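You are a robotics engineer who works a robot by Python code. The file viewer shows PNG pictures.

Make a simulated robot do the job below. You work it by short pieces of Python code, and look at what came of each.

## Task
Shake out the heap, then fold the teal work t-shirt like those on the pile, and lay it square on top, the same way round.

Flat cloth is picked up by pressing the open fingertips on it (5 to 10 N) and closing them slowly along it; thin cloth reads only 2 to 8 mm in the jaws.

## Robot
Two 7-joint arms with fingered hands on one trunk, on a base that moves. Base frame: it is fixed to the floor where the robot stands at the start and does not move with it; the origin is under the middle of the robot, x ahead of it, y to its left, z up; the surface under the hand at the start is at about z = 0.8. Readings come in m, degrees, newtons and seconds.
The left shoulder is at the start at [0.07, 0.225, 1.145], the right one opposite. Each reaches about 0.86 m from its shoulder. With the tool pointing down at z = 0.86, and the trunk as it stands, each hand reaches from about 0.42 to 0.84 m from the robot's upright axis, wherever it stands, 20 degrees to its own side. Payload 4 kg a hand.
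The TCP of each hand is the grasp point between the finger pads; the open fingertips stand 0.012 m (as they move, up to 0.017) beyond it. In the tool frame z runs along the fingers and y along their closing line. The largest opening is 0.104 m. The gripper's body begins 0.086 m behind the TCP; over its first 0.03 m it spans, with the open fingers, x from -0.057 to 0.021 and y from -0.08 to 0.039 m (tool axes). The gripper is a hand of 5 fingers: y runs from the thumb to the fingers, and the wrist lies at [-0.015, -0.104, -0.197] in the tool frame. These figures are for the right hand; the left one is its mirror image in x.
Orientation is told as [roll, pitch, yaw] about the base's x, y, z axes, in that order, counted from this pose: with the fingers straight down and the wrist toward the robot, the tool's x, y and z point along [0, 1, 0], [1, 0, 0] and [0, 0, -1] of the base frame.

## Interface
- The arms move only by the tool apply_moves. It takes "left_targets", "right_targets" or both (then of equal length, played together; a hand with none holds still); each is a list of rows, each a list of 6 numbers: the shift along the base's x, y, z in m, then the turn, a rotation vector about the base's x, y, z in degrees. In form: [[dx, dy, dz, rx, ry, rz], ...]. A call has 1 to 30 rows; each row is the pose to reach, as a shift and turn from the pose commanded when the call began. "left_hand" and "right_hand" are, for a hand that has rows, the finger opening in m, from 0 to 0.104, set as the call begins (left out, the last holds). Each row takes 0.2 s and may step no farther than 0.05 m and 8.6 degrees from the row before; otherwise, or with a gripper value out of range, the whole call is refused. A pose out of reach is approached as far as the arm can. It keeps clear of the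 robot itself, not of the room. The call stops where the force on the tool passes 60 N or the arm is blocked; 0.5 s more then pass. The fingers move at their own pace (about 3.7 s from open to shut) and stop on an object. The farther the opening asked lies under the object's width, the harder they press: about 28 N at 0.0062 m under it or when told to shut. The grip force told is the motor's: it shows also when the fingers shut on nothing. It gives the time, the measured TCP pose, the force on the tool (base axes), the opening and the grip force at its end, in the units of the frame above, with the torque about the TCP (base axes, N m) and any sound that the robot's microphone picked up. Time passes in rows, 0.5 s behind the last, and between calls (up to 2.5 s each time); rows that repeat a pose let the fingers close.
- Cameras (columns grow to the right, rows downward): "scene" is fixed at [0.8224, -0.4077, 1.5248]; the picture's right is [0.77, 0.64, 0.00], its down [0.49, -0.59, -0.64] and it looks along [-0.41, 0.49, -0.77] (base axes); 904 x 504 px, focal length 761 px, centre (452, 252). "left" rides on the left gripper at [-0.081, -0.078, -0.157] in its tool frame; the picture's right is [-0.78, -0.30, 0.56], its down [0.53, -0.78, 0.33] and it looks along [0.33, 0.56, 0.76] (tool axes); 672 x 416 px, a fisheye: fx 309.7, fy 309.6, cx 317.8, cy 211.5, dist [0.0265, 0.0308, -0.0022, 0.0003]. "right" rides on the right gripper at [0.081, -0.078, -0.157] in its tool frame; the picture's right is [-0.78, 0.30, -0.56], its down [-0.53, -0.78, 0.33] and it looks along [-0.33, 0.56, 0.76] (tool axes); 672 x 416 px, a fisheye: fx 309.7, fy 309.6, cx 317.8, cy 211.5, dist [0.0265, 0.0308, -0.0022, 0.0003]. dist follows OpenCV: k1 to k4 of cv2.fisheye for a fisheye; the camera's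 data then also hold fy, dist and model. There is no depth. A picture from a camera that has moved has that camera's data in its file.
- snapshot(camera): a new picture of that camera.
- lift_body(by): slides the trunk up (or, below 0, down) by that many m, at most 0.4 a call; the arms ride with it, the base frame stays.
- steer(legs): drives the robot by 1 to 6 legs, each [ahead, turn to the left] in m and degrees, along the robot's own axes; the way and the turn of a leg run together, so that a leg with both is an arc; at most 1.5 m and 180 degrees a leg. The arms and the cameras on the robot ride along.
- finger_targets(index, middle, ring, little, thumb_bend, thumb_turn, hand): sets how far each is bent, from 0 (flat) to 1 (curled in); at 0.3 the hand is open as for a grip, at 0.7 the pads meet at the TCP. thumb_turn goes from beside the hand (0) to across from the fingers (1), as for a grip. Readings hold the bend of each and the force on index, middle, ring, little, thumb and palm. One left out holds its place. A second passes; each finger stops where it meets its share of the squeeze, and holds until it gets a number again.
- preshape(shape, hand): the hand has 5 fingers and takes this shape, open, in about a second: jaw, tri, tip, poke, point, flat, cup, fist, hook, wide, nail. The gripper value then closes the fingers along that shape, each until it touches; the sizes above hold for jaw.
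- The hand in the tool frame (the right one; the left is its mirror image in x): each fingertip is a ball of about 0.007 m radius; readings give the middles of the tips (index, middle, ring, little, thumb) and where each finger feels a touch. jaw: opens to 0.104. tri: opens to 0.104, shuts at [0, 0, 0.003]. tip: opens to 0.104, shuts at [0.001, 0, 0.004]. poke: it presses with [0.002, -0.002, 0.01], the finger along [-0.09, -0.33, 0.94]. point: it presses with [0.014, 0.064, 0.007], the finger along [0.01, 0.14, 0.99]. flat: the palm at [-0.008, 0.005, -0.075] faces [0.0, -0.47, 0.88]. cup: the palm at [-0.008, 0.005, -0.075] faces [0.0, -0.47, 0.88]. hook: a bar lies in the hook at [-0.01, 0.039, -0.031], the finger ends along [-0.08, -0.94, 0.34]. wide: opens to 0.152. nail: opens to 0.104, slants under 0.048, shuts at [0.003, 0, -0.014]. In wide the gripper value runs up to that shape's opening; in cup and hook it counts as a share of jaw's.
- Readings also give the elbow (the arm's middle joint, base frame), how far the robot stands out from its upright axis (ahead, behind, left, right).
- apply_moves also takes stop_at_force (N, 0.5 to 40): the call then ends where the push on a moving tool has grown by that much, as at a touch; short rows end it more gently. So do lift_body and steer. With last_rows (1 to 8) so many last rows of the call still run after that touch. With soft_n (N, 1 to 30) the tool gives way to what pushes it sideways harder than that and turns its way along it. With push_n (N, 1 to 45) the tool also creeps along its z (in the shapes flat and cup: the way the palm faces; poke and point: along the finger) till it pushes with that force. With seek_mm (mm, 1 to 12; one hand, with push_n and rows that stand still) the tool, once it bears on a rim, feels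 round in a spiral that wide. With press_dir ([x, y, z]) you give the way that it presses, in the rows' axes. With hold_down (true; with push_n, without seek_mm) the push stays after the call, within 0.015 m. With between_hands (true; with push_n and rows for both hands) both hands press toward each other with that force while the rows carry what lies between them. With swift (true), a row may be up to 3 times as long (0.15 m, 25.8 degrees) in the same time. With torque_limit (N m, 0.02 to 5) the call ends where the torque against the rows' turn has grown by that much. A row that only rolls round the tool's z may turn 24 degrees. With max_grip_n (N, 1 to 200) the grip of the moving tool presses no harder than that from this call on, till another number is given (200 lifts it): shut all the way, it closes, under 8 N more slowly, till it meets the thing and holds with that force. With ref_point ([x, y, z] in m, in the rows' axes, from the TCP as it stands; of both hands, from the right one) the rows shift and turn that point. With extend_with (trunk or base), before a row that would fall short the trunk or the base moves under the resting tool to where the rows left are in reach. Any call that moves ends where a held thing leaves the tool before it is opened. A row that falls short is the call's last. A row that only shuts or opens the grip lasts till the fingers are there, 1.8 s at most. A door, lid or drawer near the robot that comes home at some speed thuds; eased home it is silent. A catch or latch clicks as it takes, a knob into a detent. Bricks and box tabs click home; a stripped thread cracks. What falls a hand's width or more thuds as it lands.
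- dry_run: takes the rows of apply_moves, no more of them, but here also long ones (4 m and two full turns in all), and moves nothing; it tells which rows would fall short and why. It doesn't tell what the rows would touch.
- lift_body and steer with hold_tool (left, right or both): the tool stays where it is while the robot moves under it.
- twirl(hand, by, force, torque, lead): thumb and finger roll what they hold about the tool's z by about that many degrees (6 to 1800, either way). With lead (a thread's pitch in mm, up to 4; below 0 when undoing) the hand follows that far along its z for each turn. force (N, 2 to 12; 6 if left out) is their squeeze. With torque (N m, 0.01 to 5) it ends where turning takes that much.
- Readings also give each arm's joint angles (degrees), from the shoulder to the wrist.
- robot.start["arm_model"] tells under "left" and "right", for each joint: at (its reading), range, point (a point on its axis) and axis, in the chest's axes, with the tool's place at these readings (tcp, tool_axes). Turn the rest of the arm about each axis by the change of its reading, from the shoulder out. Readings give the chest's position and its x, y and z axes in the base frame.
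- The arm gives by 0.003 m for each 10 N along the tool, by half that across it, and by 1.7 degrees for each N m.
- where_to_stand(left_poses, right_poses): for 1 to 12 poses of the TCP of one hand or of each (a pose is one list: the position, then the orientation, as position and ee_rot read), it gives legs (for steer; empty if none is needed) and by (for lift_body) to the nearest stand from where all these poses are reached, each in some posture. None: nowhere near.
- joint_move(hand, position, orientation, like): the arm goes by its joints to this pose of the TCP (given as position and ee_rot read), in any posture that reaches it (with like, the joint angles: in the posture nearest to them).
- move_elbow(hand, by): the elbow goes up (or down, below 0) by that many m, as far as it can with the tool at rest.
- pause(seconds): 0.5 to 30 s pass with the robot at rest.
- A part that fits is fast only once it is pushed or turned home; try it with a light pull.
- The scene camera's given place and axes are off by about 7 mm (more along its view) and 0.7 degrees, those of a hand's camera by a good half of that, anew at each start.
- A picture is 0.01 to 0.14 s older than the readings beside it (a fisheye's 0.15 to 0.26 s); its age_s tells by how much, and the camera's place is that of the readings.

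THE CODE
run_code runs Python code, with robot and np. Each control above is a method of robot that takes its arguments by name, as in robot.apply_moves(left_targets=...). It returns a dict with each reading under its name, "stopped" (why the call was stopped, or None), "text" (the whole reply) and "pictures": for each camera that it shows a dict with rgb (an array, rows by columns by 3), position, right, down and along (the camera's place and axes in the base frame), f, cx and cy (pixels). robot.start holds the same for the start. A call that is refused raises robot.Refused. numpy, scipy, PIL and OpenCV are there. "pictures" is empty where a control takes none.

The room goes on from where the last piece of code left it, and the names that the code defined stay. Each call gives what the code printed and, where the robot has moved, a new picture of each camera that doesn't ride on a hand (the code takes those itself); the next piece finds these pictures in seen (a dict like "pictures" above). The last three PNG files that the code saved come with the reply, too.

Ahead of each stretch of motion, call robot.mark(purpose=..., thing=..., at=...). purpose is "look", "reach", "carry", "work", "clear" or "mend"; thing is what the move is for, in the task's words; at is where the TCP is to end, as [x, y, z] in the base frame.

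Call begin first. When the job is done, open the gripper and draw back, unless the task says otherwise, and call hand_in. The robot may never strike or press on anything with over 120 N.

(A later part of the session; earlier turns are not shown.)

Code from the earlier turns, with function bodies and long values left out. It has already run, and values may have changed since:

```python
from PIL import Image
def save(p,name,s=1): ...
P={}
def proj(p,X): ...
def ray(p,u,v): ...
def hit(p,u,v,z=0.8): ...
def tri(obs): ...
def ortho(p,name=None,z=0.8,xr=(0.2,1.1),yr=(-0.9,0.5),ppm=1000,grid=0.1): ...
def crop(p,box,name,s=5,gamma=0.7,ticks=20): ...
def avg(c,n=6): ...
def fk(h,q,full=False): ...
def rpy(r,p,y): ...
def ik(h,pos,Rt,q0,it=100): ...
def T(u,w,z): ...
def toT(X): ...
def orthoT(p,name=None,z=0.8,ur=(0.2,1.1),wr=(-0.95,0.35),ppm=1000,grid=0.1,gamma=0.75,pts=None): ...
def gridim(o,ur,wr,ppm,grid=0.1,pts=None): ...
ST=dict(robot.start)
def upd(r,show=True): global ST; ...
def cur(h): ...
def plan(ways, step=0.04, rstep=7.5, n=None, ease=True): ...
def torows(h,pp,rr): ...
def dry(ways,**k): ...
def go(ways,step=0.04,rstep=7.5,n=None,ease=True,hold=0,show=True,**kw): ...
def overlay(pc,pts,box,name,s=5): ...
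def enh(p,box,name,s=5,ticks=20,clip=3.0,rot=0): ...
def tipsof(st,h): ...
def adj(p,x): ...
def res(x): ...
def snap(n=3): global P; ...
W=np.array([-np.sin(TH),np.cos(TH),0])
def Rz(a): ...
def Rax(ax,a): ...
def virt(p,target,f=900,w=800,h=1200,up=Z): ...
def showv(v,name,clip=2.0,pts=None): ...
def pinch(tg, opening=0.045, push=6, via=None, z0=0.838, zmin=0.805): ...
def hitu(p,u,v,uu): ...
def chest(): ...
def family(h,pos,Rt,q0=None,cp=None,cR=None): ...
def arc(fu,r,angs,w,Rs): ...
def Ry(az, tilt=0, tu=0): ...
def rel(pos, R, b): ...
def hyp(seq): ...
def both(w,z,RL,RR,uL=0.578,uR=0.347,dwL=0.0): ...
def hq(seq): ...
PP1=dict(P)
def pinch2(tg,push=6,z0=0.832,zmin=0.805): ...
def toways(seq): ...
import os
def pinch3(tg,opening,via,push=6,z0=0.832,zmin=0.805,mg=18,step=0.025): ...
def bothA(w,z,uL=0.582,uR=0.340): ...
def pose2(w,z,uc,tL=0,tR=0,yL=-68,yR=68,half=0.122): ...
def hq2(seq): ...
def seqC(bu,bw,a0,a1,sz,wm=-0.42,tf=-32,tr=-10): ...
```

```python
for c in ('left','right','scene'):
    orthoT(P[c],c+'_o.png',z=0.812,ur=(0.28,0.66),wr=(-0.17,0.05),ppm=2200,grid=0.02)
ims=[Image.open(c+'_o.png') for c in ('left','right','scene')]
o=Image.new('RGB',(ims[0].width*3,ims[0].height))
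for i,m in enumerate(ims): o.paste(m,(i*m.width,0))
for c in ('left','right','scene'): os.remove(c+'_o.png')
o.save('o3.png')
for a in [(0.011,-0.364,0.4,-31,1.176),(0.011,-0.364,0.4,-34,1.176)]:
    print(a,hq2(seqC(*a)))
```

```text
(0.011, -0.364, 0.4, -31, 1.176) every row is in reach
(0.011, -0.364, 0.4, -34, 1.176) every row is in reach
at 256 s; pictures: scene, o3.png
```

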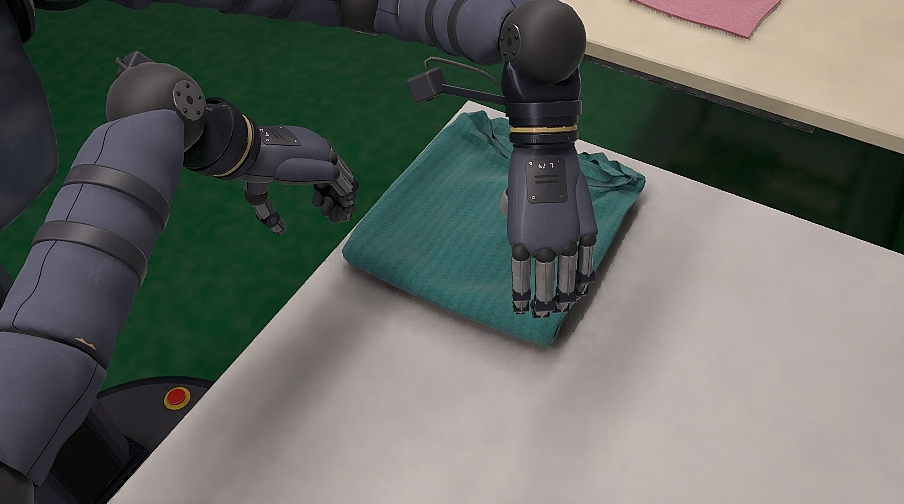

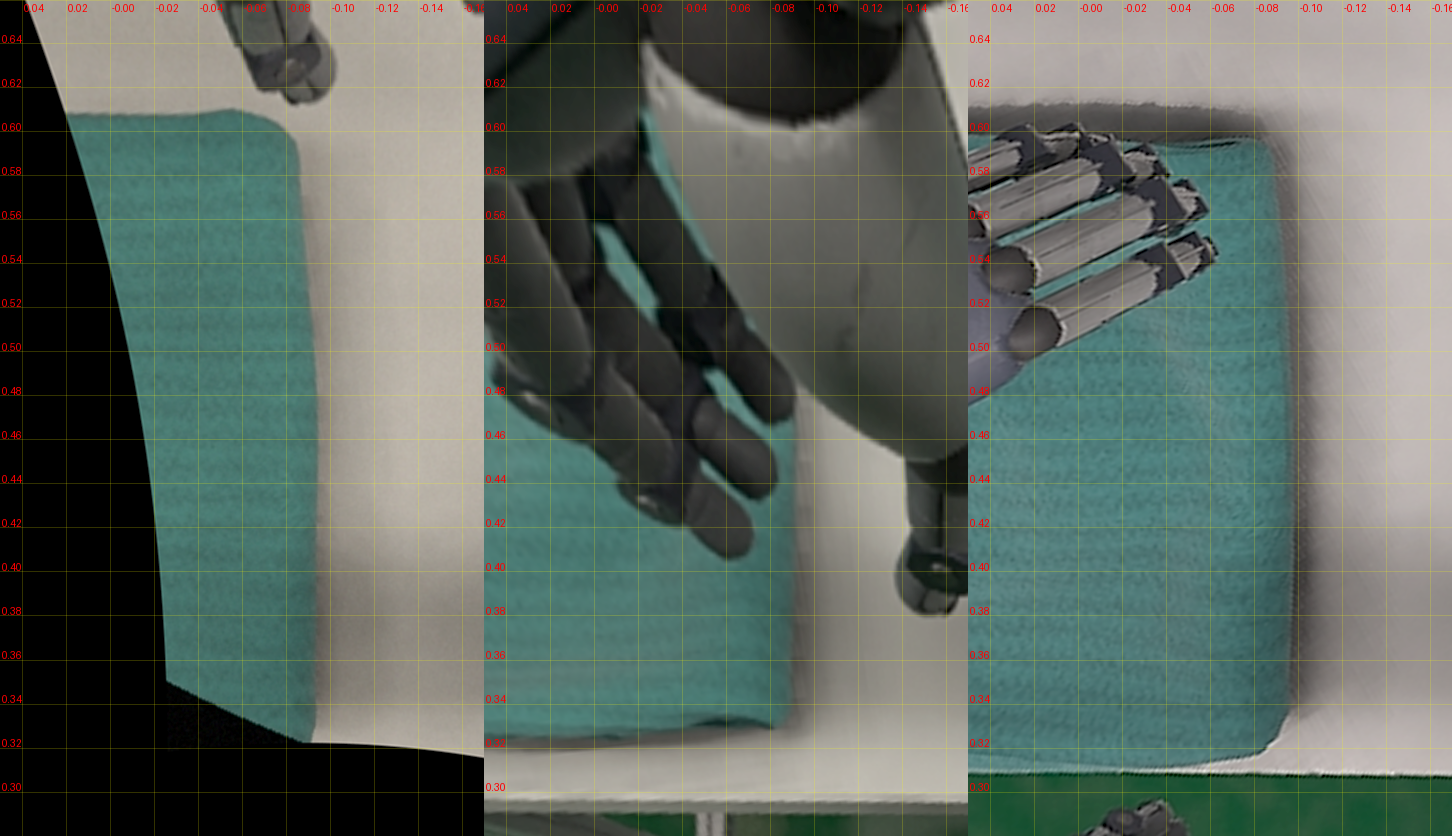

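```python
RL,RR=Ry(-72),Ry(72)
robot.mark(purpose="reach",thing="fold end of the folded teal work t-shirt",at=T(0.579,-0.070,0.817).tolist())
pinch3({'left':(0.579,-0.070,RL),'right':(0.348,-0.075,RR)},0.043,{'left':[(T(0.578,-0.076,0.885),Ry(-70))],'right':[(T(0.346,-0.085,0.885),RR)]},push=5.5,z0=0.840,step=0.03)
snap(3)
save(P['left'],'l.png',1.5); save(P['right'],'r.png',1.5); enh(P['scene'],(280,150,660,400),'s.png',3)
```

```text
5 rows: every row is in reach
left fingertips at the last pose, as now bent (base frame): [[0.589, 0.008, 0.836], [0.604, 0.016, 0.836], [0.618, 0.023, 0.84], [0.632, 0.028, 0.852], [0.57, 0.056, 0.837]]
right fingertips at the last pose, as now bent (base frame): [[0.353, 0.013, 0.836], [0.37, 0.011, 0.836], [0.387, 0.008, 0.84], [0.401, 0.009, 0.852], [0.352, -0.038, 0.837]]
open [0.0422, 0.0429]
touch [('left', array([ 0.579, -0.07 ,  0.819]), [0.1, 0.9, 3.1], 0.0436), ('right', array([ 0.348, -0.075,  0.82 ]), [1.1, -0.8, 2.7], 0.0419)] stopped in row 6 (right hand): the force on the tool changed by as much as was asked; the commanded pose now lies on the row's line, as far along as the tool got
press [('left', array([ 0.579, -0.07 ,  0.819]), [1.0, 0.4, 5.0]), ('right', array([ 0.348, -0.075,  0.819]), [2.2, -0.4, 4.7])]
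t 264.2 stopped None
left [0.5811, 0.0334, 0.8192] [-0.1, 0.3, -61.9] F [-0.1, 0.9, 6.3] w 0.0 gf 18.1 q [ 43.  45. -39.  74.  88. -75. -63.] ff [0.1, 0.0, 0.0, 0.1, 0.0, 0.0]
right [0.3558, -0.0114, 0.8193] [-0.3, -0.3, 82.3] F [3.5, 2.0, 5.7] w 0.0 gf 17.6 q [ 59. -14. -92.  83.  42. -59.  30.] ff [0.1, 0.0, 0.0, 0.0, 0.1, 0.0]
base [0.0736, -0.3564, 10.5] chest [0.0744, -0.3575, 1.1765]
[[[-0.0058, 0.0022, 0.0043], [0.0101, 0.0024, 0.0058], [0.0272, 0.0002, 0.0005], [0.043, 0.0016, -0.0122], [0.0, -0.0162, 0.0029]], [[0.0068, 0.008, 0.0045], [-0.012, 0.0071, 0.0041], [-0.0279, 0.0029, 0.0007], [-0.0431, 0.0024, -0.0122], [-0.0006, -0.0122, 0.004]]]
at 264 s; pictures: scene, l.png, r.png, s.png
```

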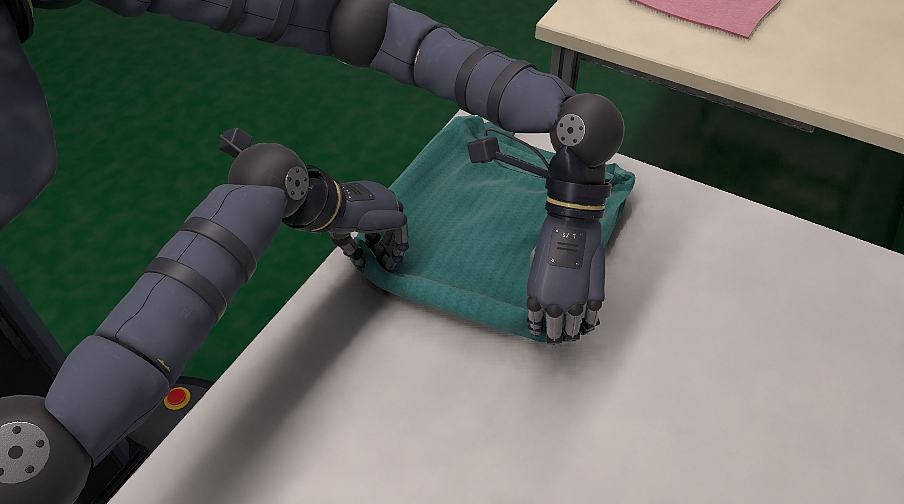

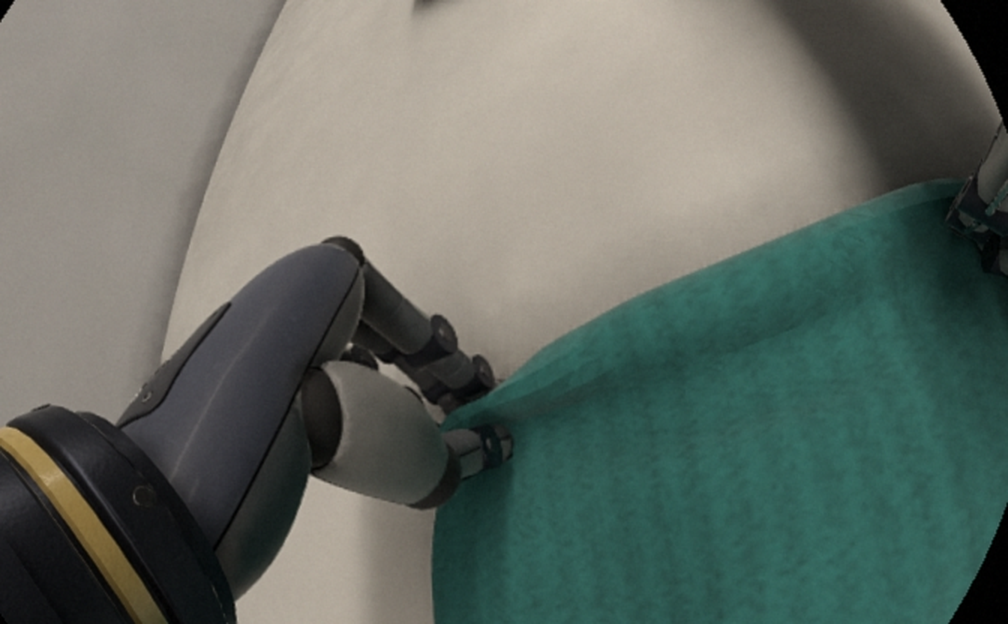

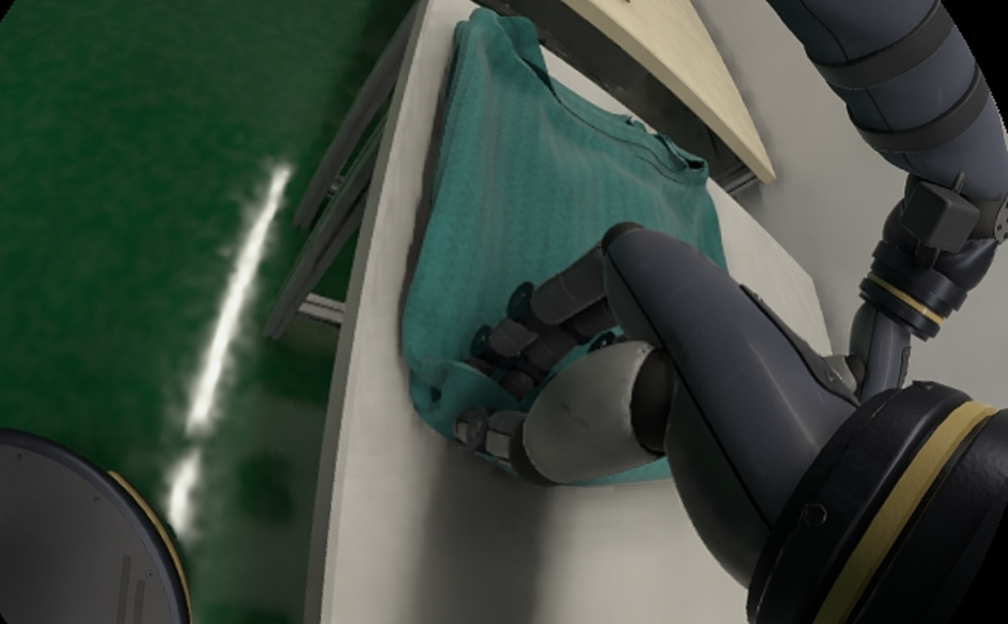

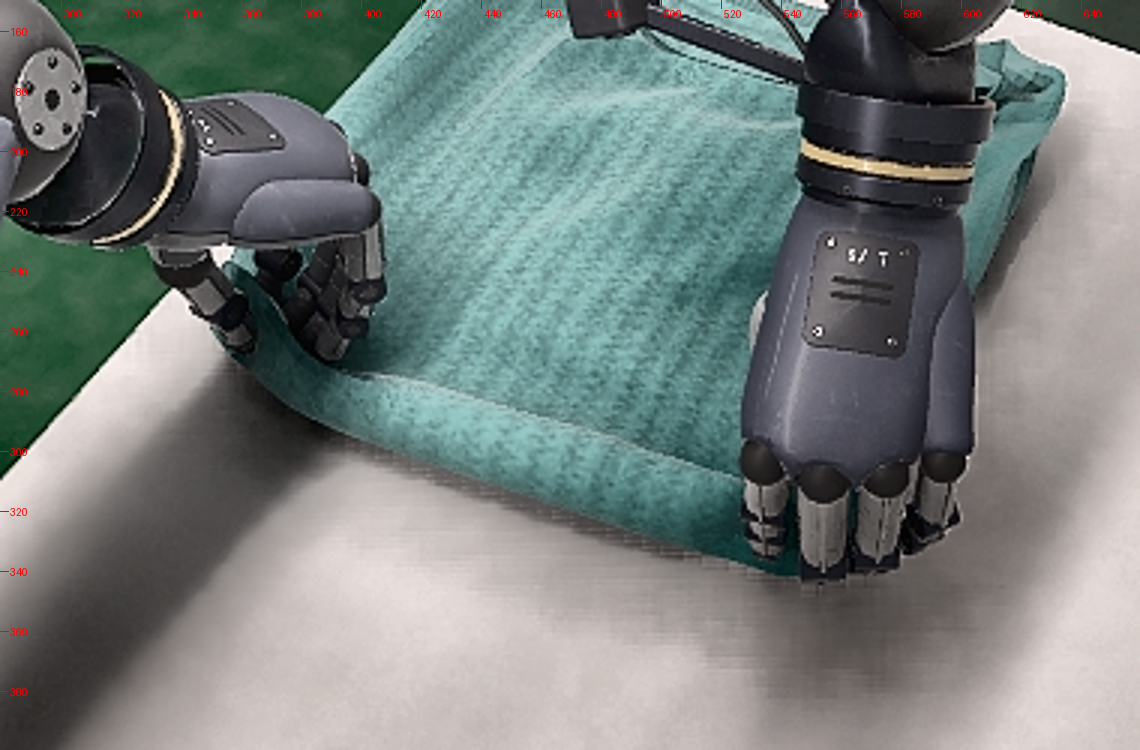

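```python
robot.mark(purpose="carry",thing="folded teal work t-shirt",at=T(0.616,-0.49,0.878).tolist())
def pose3(w,z,uc,tL=0,tR=0,half=0.118,yL=-72,yR=72,dw=0.0):
    return {'left':(T(uc+half,w+dw,z),Ry(yL,tL)),'right':(T(uc-half,w-dw,z),Ry(yR,tR))}
ways=toways([pose3(-0.073,0.86,0.464,half=0.116,dw=0.002),pose3(-0.075,0.96,0.468,half=0.119)])
t=dry(ways)
if t.startswith('every'): go(ways,step=0.025)
snap(3)
save(P['left'],'l.png',1.5); save(P['right'],'r.png',1.5)
```

```text
5 rows: every row is in reach
left fingertips at the last pose, as now bent (base frame): [[0.588, 0.025, 0.953], [0.603, 0.034, 0.952], [0.615, 0.043, 0.957], [0.63, 0.049, 0.969], [0.584, 0.044, 0.954]]
right fingertips at the last pose, as now bent (base frame): [[0.351, -0.004, 0.953], [0.37, -0.008, 0.953], [0.385, -0.014, 0.956], [0.4, -0.016, 0.969], [0.356, -0.025, 0.953]]
t 266.3 stopped None
left [0.5907, 0.0309, 0.9576] [0.0, -0.1, -61.4] F [-1.5, 1.2, -1.4] w 0.0 gf 17.8 q [ 56.  47. -37.  79.  91. -87. -51.] ff [0.1, 0.0, 0.1, 0.0, 0.0, 0.0]
right [0.3569, -0.0134, 0.9576] [0.1, 0.3, 81.9] F [3.8, 2.2, -0.3] w 0.0 gf 17.8 q [ 81. -15. -87.  90.  60. -65.  37.] ff [0.0, 0.0, 0.0, 0.1, 0.1, 0.1]
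base [0.0736, -0.3564, 10.5] chest [0.0751, -0.3568, 1.1771]
["left joints allow a turn about the tool's z of: [120.0, -230.0]", "right joints allow a turn about the tool's z of: [30.0, -50.0]", 'stops so far: 1, the hardest at 91 N']
at 269 s; pictures: scene, l.png, r.png
```

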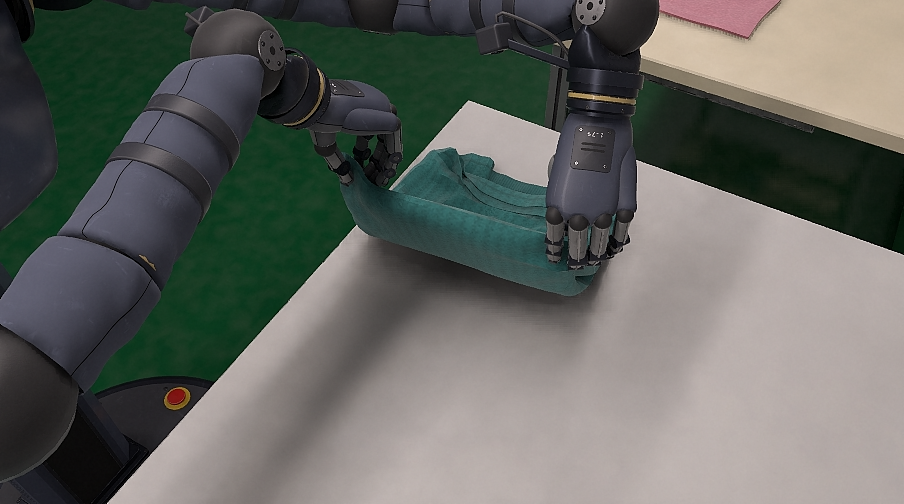

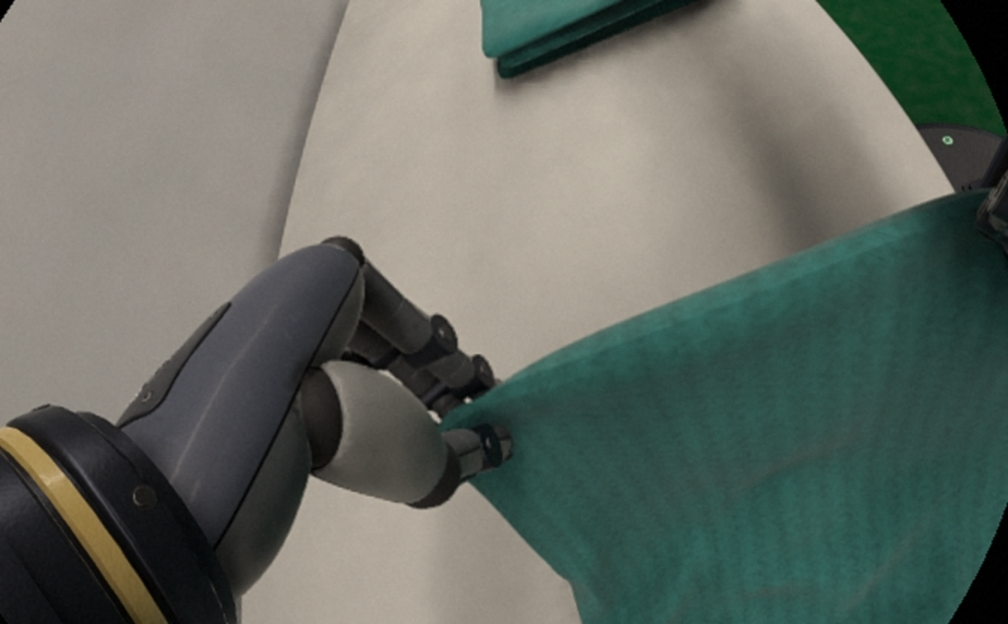

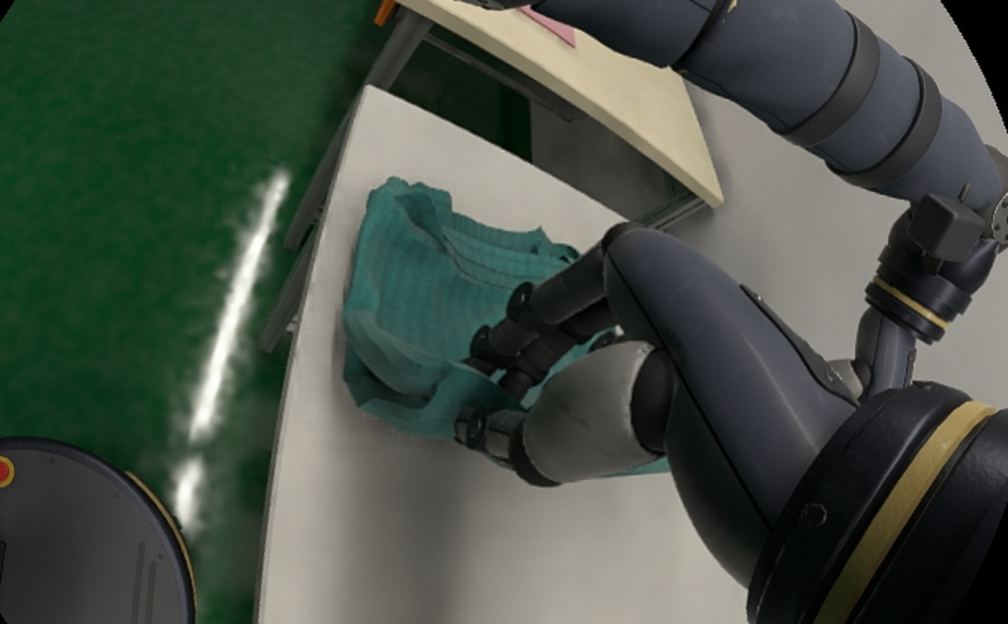

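```python
ways=toways([pose3(-0.085,1.08,0.476,half=0.121),pose3(-0.12,1.18,0.486,half=0.122),pose3(-0.19,1.225,0.495,-4,0,half=0.122)])
t=dry(ways)
if t.startswith('every'): go(ways,step=0.025)
snap(3)
save(P['left'],'l.png',1.5); save(P['right'],'r.png',1.5); enh(P['scene'],(200,0,700,420),'s.png',2.4)
```

```text
9 rows: every row is in reach
left fingertips at the last pose, as now bent (base frame): [[0.638, -0.084, 1.22], [0.654, -0.074, 1.219], [0.666, -0.066, 1.223], [0.681, -0.059, 1.235], [0.634, -0.065, 1.219]]
right fingertips at the last pose, as now bent (base frame): [[0.395, -0.111, 1.219], [0.413, -0.115, 1.22], [0.429, -0.121, 1.223], [0.444, -0.123, 1.236], [0.4, -0.131, 1.22]]
t 275.3 stopped None
left [0.6415, -0.0784, 1.2248] [-0.9, -3.6, -62.0] F [-3.0, 0.2, -1.1] w 0.0 gf 18.0 q [  93.   26.  -39.   59.   91. -104.  -34.] ff [0.1, 0.0, 0.0, 0.0, 0.0, 0.1]
right [0.4017, -0.1203, 1.2251] [0.1, 0.2, 82.4] F [3.7, 1.3, -1.0] w 0.0 gf 17.9 q [125.   6. -82.  92. 112. -64.  22.] ff [0.0, 0.0, 0.0, 0.0, 0.0, 0.1]
base [0.0736, -0.3564, 10.5] chest [0.0753, -0.3568, 1.1762]
["left joints allow a turn about the tool's z of: [30.0, -170.0]", "right joints allow a turn about the tool's z of: [80.0, -90.0]", 'stops so far: 1, the hardest at 91 N']
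at 278 s; pictures: scene, l.png, r.png, s.png
```

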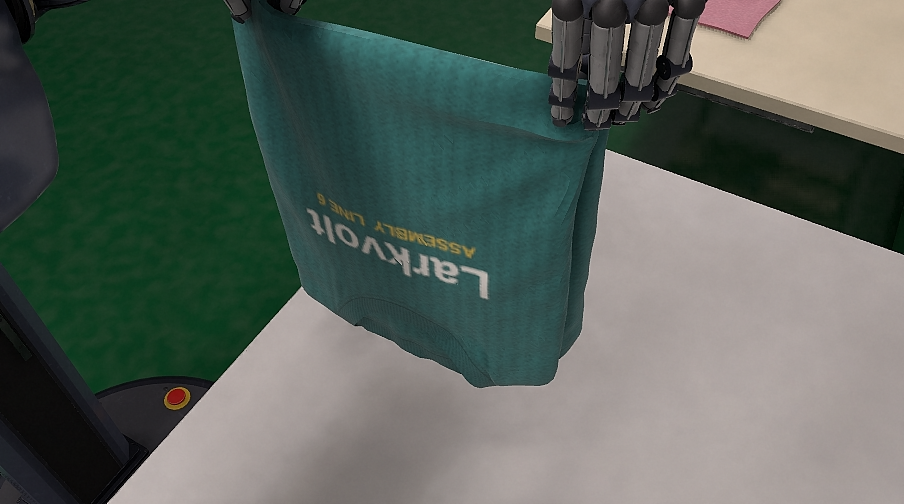

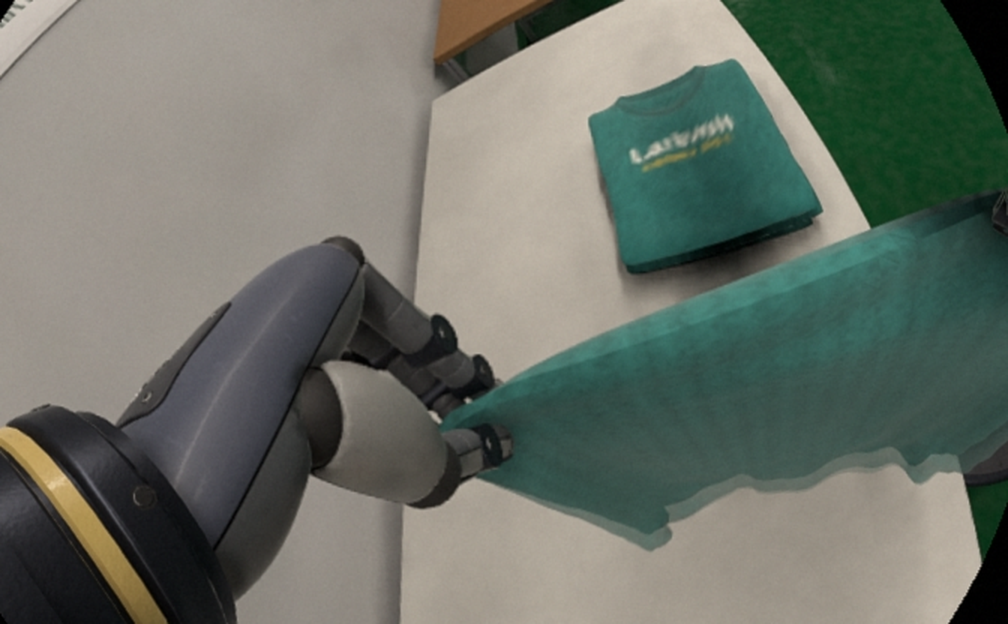

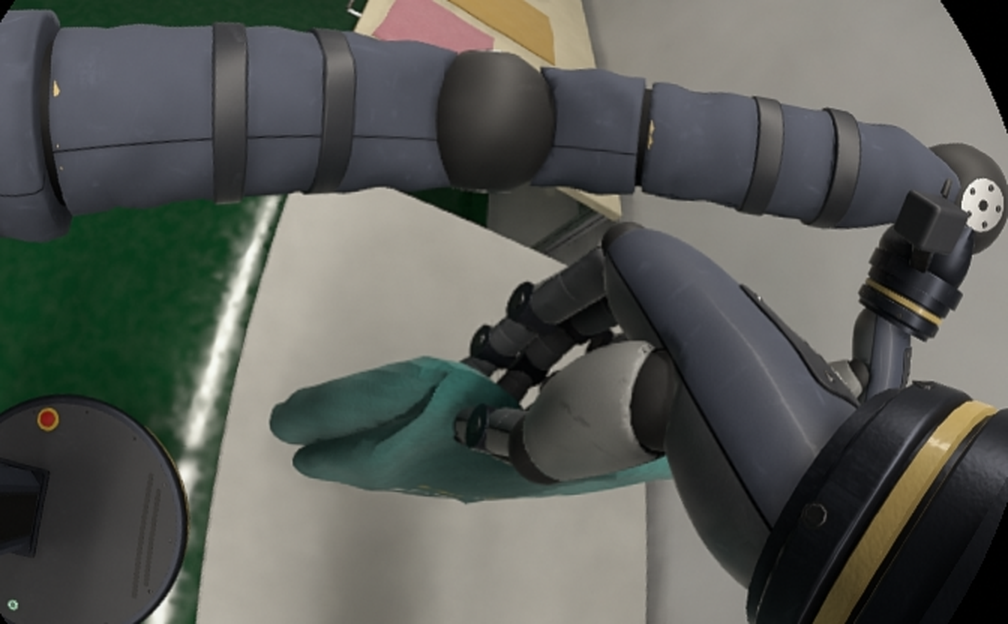

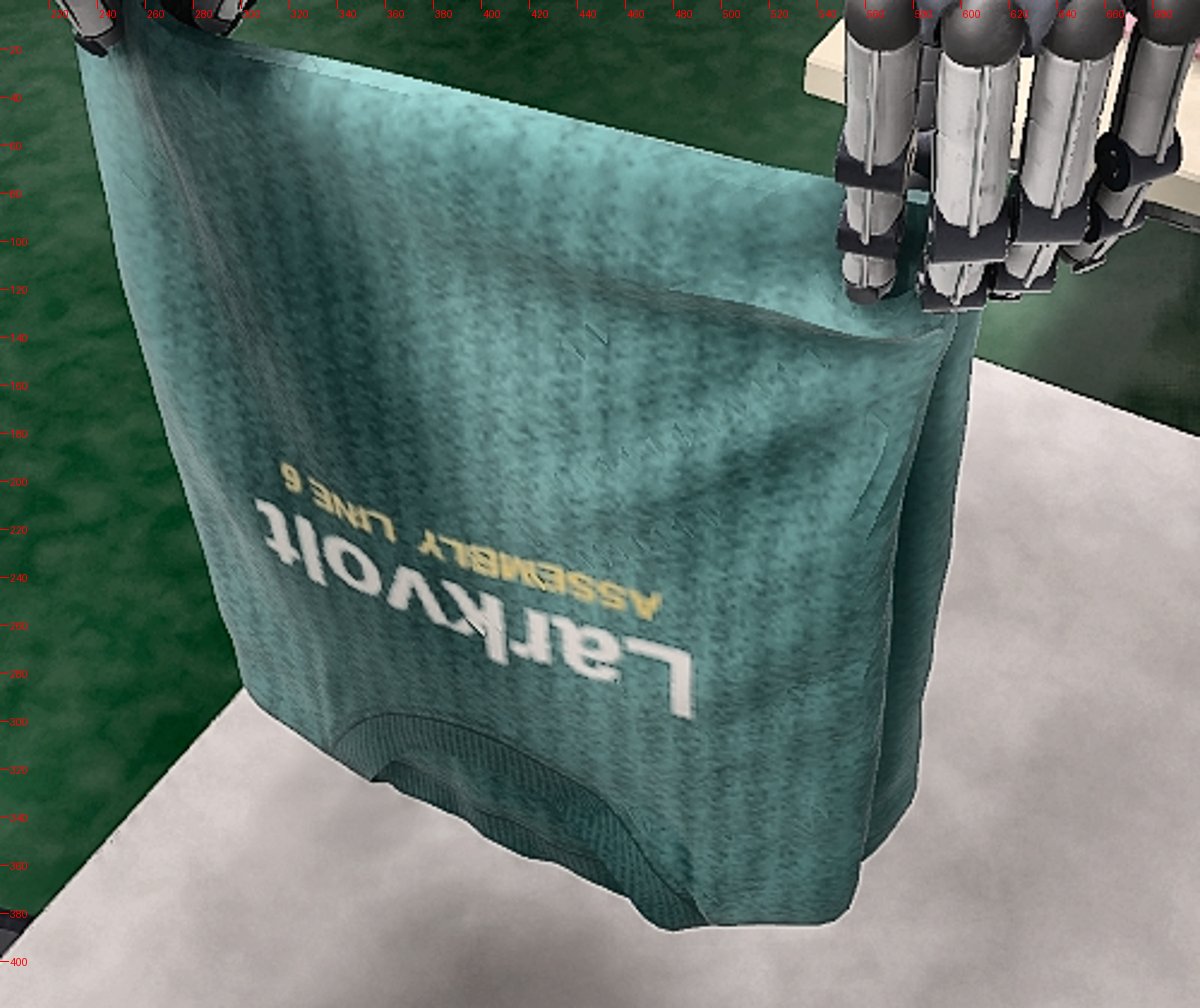

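```python
def hitw(p,x,y,w):
    d=ray(p,x,y); o=np.array(p['position'])
    if isinstance(d,tuple): o,d=d
    t=(w-o@W)/(d@W); return toT(o+t*d)
snap(1)
p=P['scene']
for w in (-0.20,-0.215):
    print(w,[ (n_,hitw(p,x,y,w)) for n_,x,y in [('far sh',552,383),('far neck',480,387),('near neck',356,325),('near sh',303,290),('top mid',430,45),('near top',234,20),('L',488,298),('t',308,212)]])
s=1.5
X,e=tri([(P['scene'],303,290),(P['right'],296/s,465/s)]); print('near shoulder',toT(X),e)
orthoT(P['left'],'op.png',z=0.85,ur=(0.28,0.72),wr=(-0.90,-0.40),ppm=2000,grid=0.05)
PH=dict(P)
```

```text
-0.2 [('far sh', array([ 0.639, -0.2  ,  0.938])), ('far neck', array([ 0.57 , -0.2  ,  0.873])), ('near neck', array([ 0.426, -0.2  ,  0.876])), ('near sh', array([ 0.362, -0.2  ,  0.894])), ('top mid', array([ 0.524, -0.2  ,  1.243])), ('near top', array([ 0.361, -0.2  ,  1.209])), ('L', array([ 0.573, -0.2  ,  1.018])), ('t', array([ 0.393, -0.2  ,  1.027]))]
-0.215 [('far sh', array([ 0.643, -0.215,  0.963])), ('far neck', array([ 0.577, -0.215,  0.901])), ('near neck', array([ 0.44 , -0.215,  0.904])), ('near sh', array([ 0.379, -0.215,  0.921])), ('top mid', array([ 0.534, -0.215,  1.255])), ('near top', array([ 0.377, -0.215,  1.223])), ('L', array([ 0.58 , -0.215,  1.04 ])), ('t', array([ 0.408, -0.215,  1.048]))]
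near shoulder [ 0.371 -0.203  0.905] [0.003743237575302468, 0.00374323757530246]
at 281 s; pictures: op.png
```

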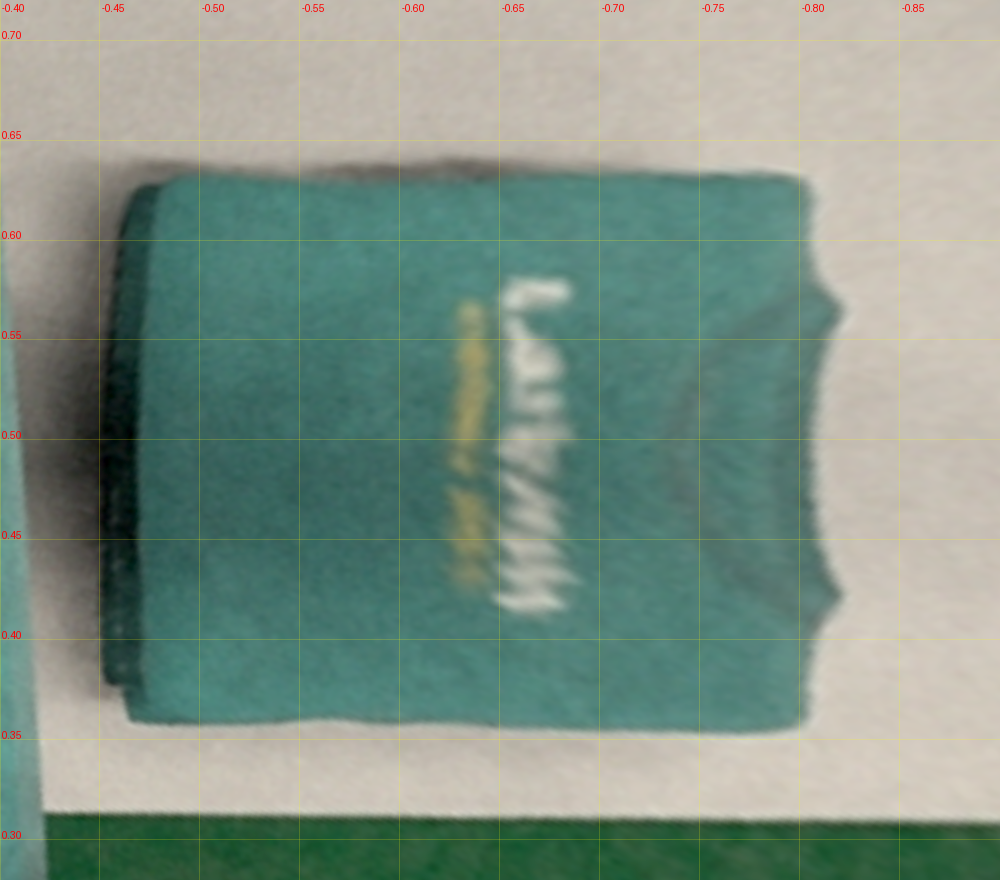

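```python
def p4(w,z,tL,tR): return pose3(w,z,0.495,tL,tR,half=0.122)
b0=(0.011,-0.364,0.3,1.176); b1=(0.011,-0.364,-32,1.176)
seq=[(b0,p4(-0.42,1.24,-12,-4)),(b1,p4(-0.42,1.24,-12,-4)),(b1,p4(-0.855,1.24,-32,-12)),(b1,p4(-0.855,1.17,-32,-12)),(b1,p4(-0.66,1.05,-28,-18)),(b1,p4(-0.484,0.875,-28,-28))]
t=hq2(seq); print(t)
if t.startswith('every'):
    go(toways([p4(-0.42,1.24,-12,-4)]),step=0.03)
    r=upd(robot.steer(legs=[[0,-33]],hold_tool='both'))
    print(toT(chest()[0]),toT(cur('left')[0]),toT(cur('right')[0]))
    dry(toways([d for b,d in seq[2:]]))
snap(1)
save(P['left'],'l.png',1.5); save(P['right'],'r.png',1.5)
```

```text
every row is in reach
t 286.2 stopped None
left [0.681, -0.3051, 1.2401] [-3.8, -11.4, -61.4] F [-2.3, -1.1, -1.8] w 0.0 gf 17.4 q [ 94.   3. -41.  55.  85. -88. -20.] ff [0.1, 0.1, 0.0, 0.0, 0.0, 0.0]
right [0.4407, -0.3477, 1.2396] [-1.2, 3.5, 82.1] F [4.6, 1.4, 0.2] w 0.0 gf 17.9 q [124.  42. -78. 113. 123. -77.   9.] ff [0.0, 0.1, 0.0, 0.1, 0.1, 0.1]
base [0.0736, -0.3564, 10.5] chest [0.0753, -0.3571, 1.1771]
["left joints allow a turn about the tool's z of: [30.0, -130.0]", "right joints allow a turn about the tool's z of: [190.0, -110.0]", 'stops so far: 1, the hardest at 91 N']
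t 291.9 stopped None
left [0.6814, -0.3077, 1.2399] [-4.2, -11.8, -62.0] F [-2.5, -1.7, 0.4] w 0.0 gf 17.5 q [ 80.  50. -27.  92.  90. -96.  -1.] ff [0.0, 0.0, 0.0, 0.1, 0.0, 0.1]
right [0.4412, -0.3491, 1.2401] [-1.2, 3.6, 81.8] F [3.3, -0.1, -0.2] w 0.0 gf 18.2 q [119.   4. -74.  87. 126. -75. -14.] ff [0.0, 0.0, 0.1, 0.0, 0.0, 0.1]
base [0.0735, -0.3552, -22.8] chest [0.0752, -0.3569, 1.1764]
[ 0.011 -0.365  1.176] [ 0.616 -0.424  1.24 ] [ 0.372 -0.422  1.24 ]
37 rows: every row is in reach
left fingertips at the last pose, as now bent (base frame): [[0.689, -0.374, 0.873], [0.706, -0.366, 0.869], [0.717, -0.356, 0.871], [0.731, -0.345, 0.88], [0.686, -0.357, 0.864]]
right fingertips at the last pose, as now bent (base frame): [[0.447, -0.405, 0.867], [0.465, -0.407, 0.87], [0.481, -0.41, 0.876], [0.494, -0.407, 0.89], [0.452, -0.423, 0.877]]
at 293 s; pictures: scene, l.png, r.png
```

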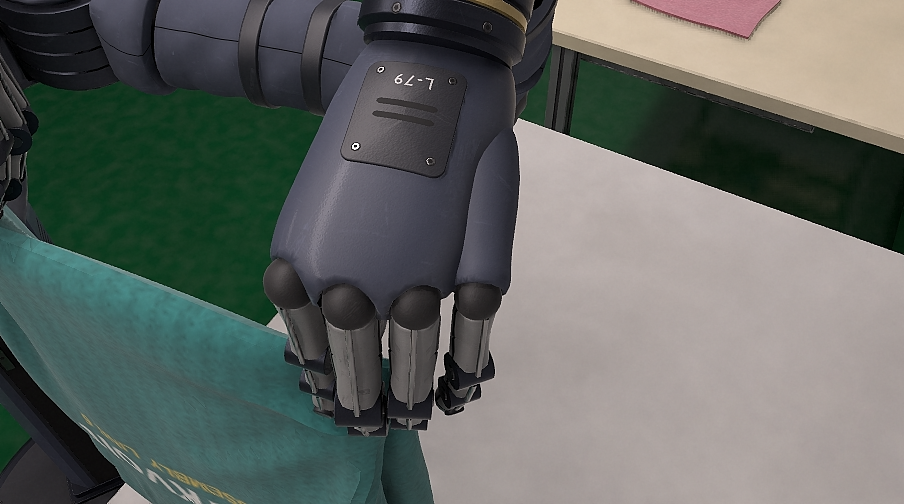

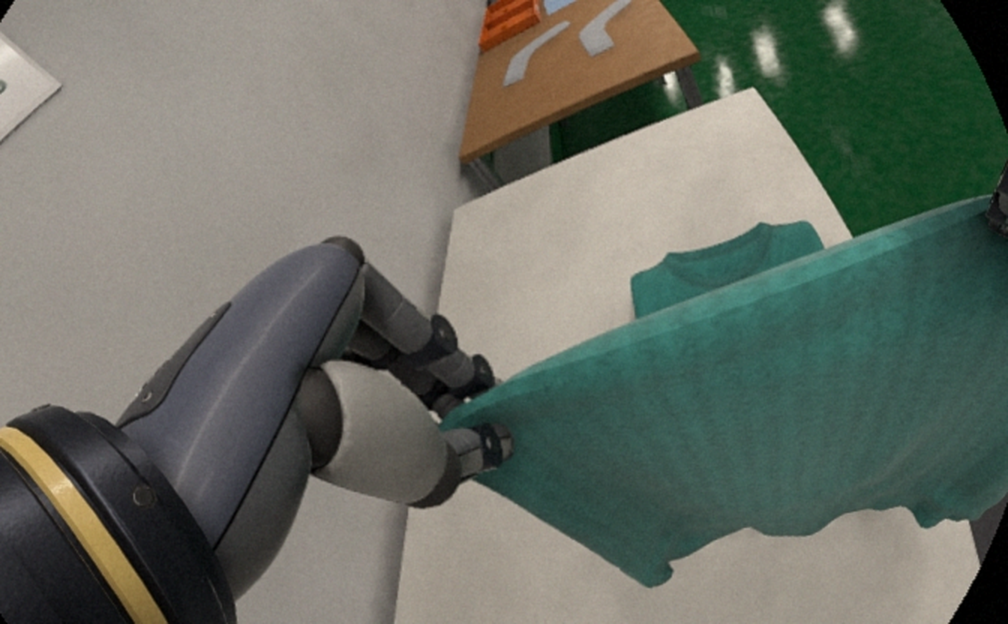

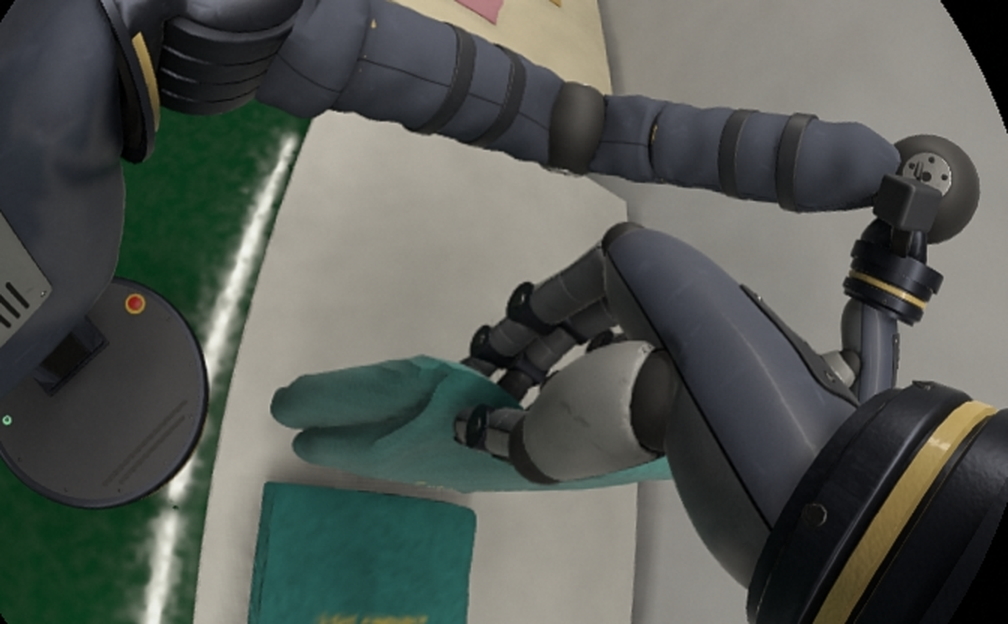

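```python
ways=toways([p4(-0.64,1.24,-22,-8),p4(-0.81,1.238,-30,-12),p4(-0.852,1.215,-32,-12),p4(-0.855,1.172,-32,-12)])
t=dry(ways)
if t.startswith('every'): go(ways,step=0.028)
snap(1)
save(P['left'],'l.png',1.5); save(P['right'],'r.png',1.5)
```

```text
13 rows: every row is in reach
left fingertips at the last pose, as now bent (base frame): [[0.755, -0.74, 1.171], [0.771, -0.731, 1.166], [0.782, -0.721, 1.167], [0.796, -0.71, 1.176], [0.752, -0.723, 1.16]]
right fingertips at the last pose, as now bent (base frame): [[0.512, -0.768, 1.166], [0.53, -0.771, 1.167], [0.545, -0.775, 1.172], [0.561, -0.776, 1.186], [0.518, -0.788, 1.17]]
t 300.4 stopped None
left [0.7584, -0.7342, 1.1711] [-10.7, -30.0, -59.0] F [-3.1, -1.4, -0.5] w 0.0 gf 17.8 q [ 88.  -0. -50.  39.  73. -47.  -8.] ff [0.1, 0.1, 0.0, 0.1, 0.0, 0.0]
right [0.5188, -0.777, 1.1713] [-3.7, 11.2, 82.2] F [3.1, 0.6, -0.8] w 0.0 gf 17.8 q [ 106.   36.  -78.   65.  117. -103.  -68.] ff [0.0, 0.0, 0.0, 0.0, 0.0, 0.1]
base [0.0735, -0.3552, -22.7] chest [0.0755, -0.358, 1.1761]
["left joints allow a turn about the tool's z of: [10.0, -70.0]", "right joints allow a turn about the tool's z of: [230.0, -30.0]", 'stops so far: 1, the hardest at 91 N']
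at 301 s; pictures: scene, l.png, r.png
```

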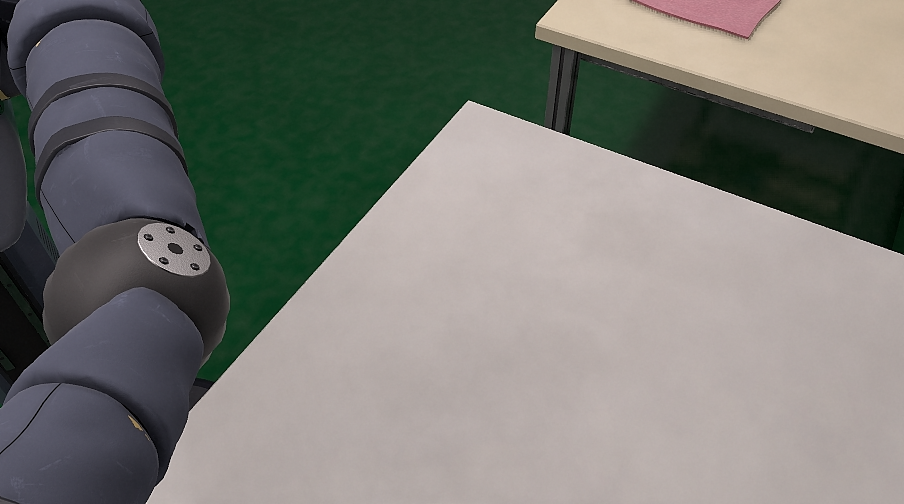

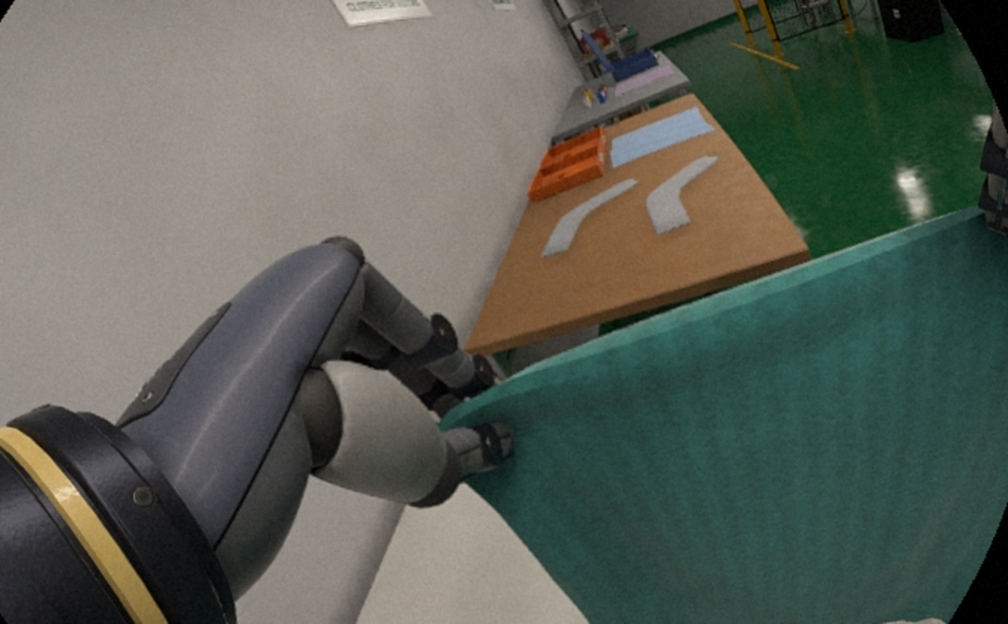

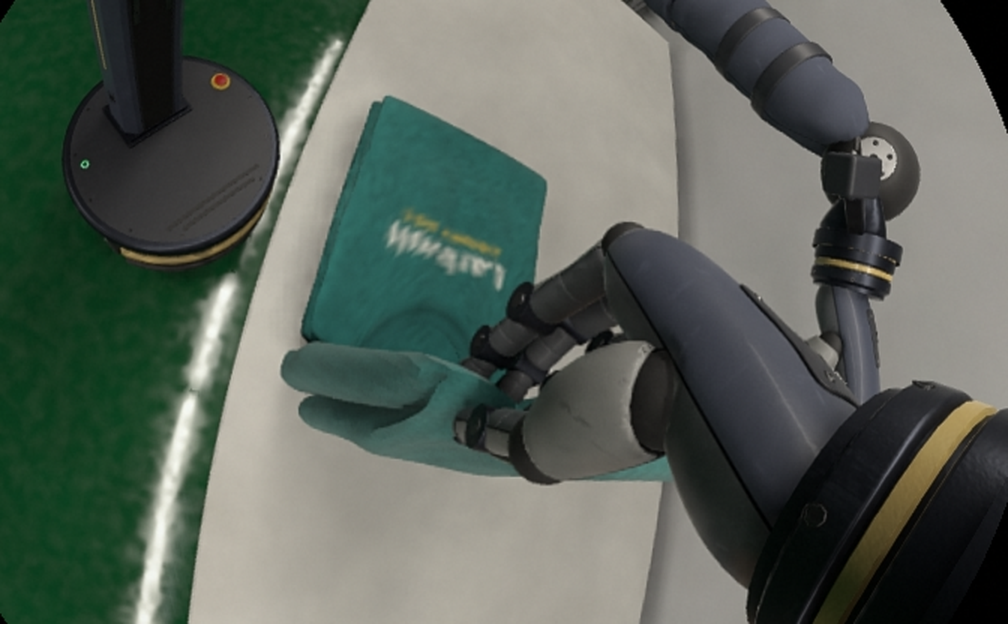

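```python
snap(2)
orthoT(P['right'],'op.png',z=0.85,ur=(0.28,0.72),wr=(-0.95,-0.40),ppm=2000,grid=0.05)
enh(P['right'],(160,190,360,330),'rz.png',5)
```

```text
at 306 s; pictures: op.png, rz.png
```

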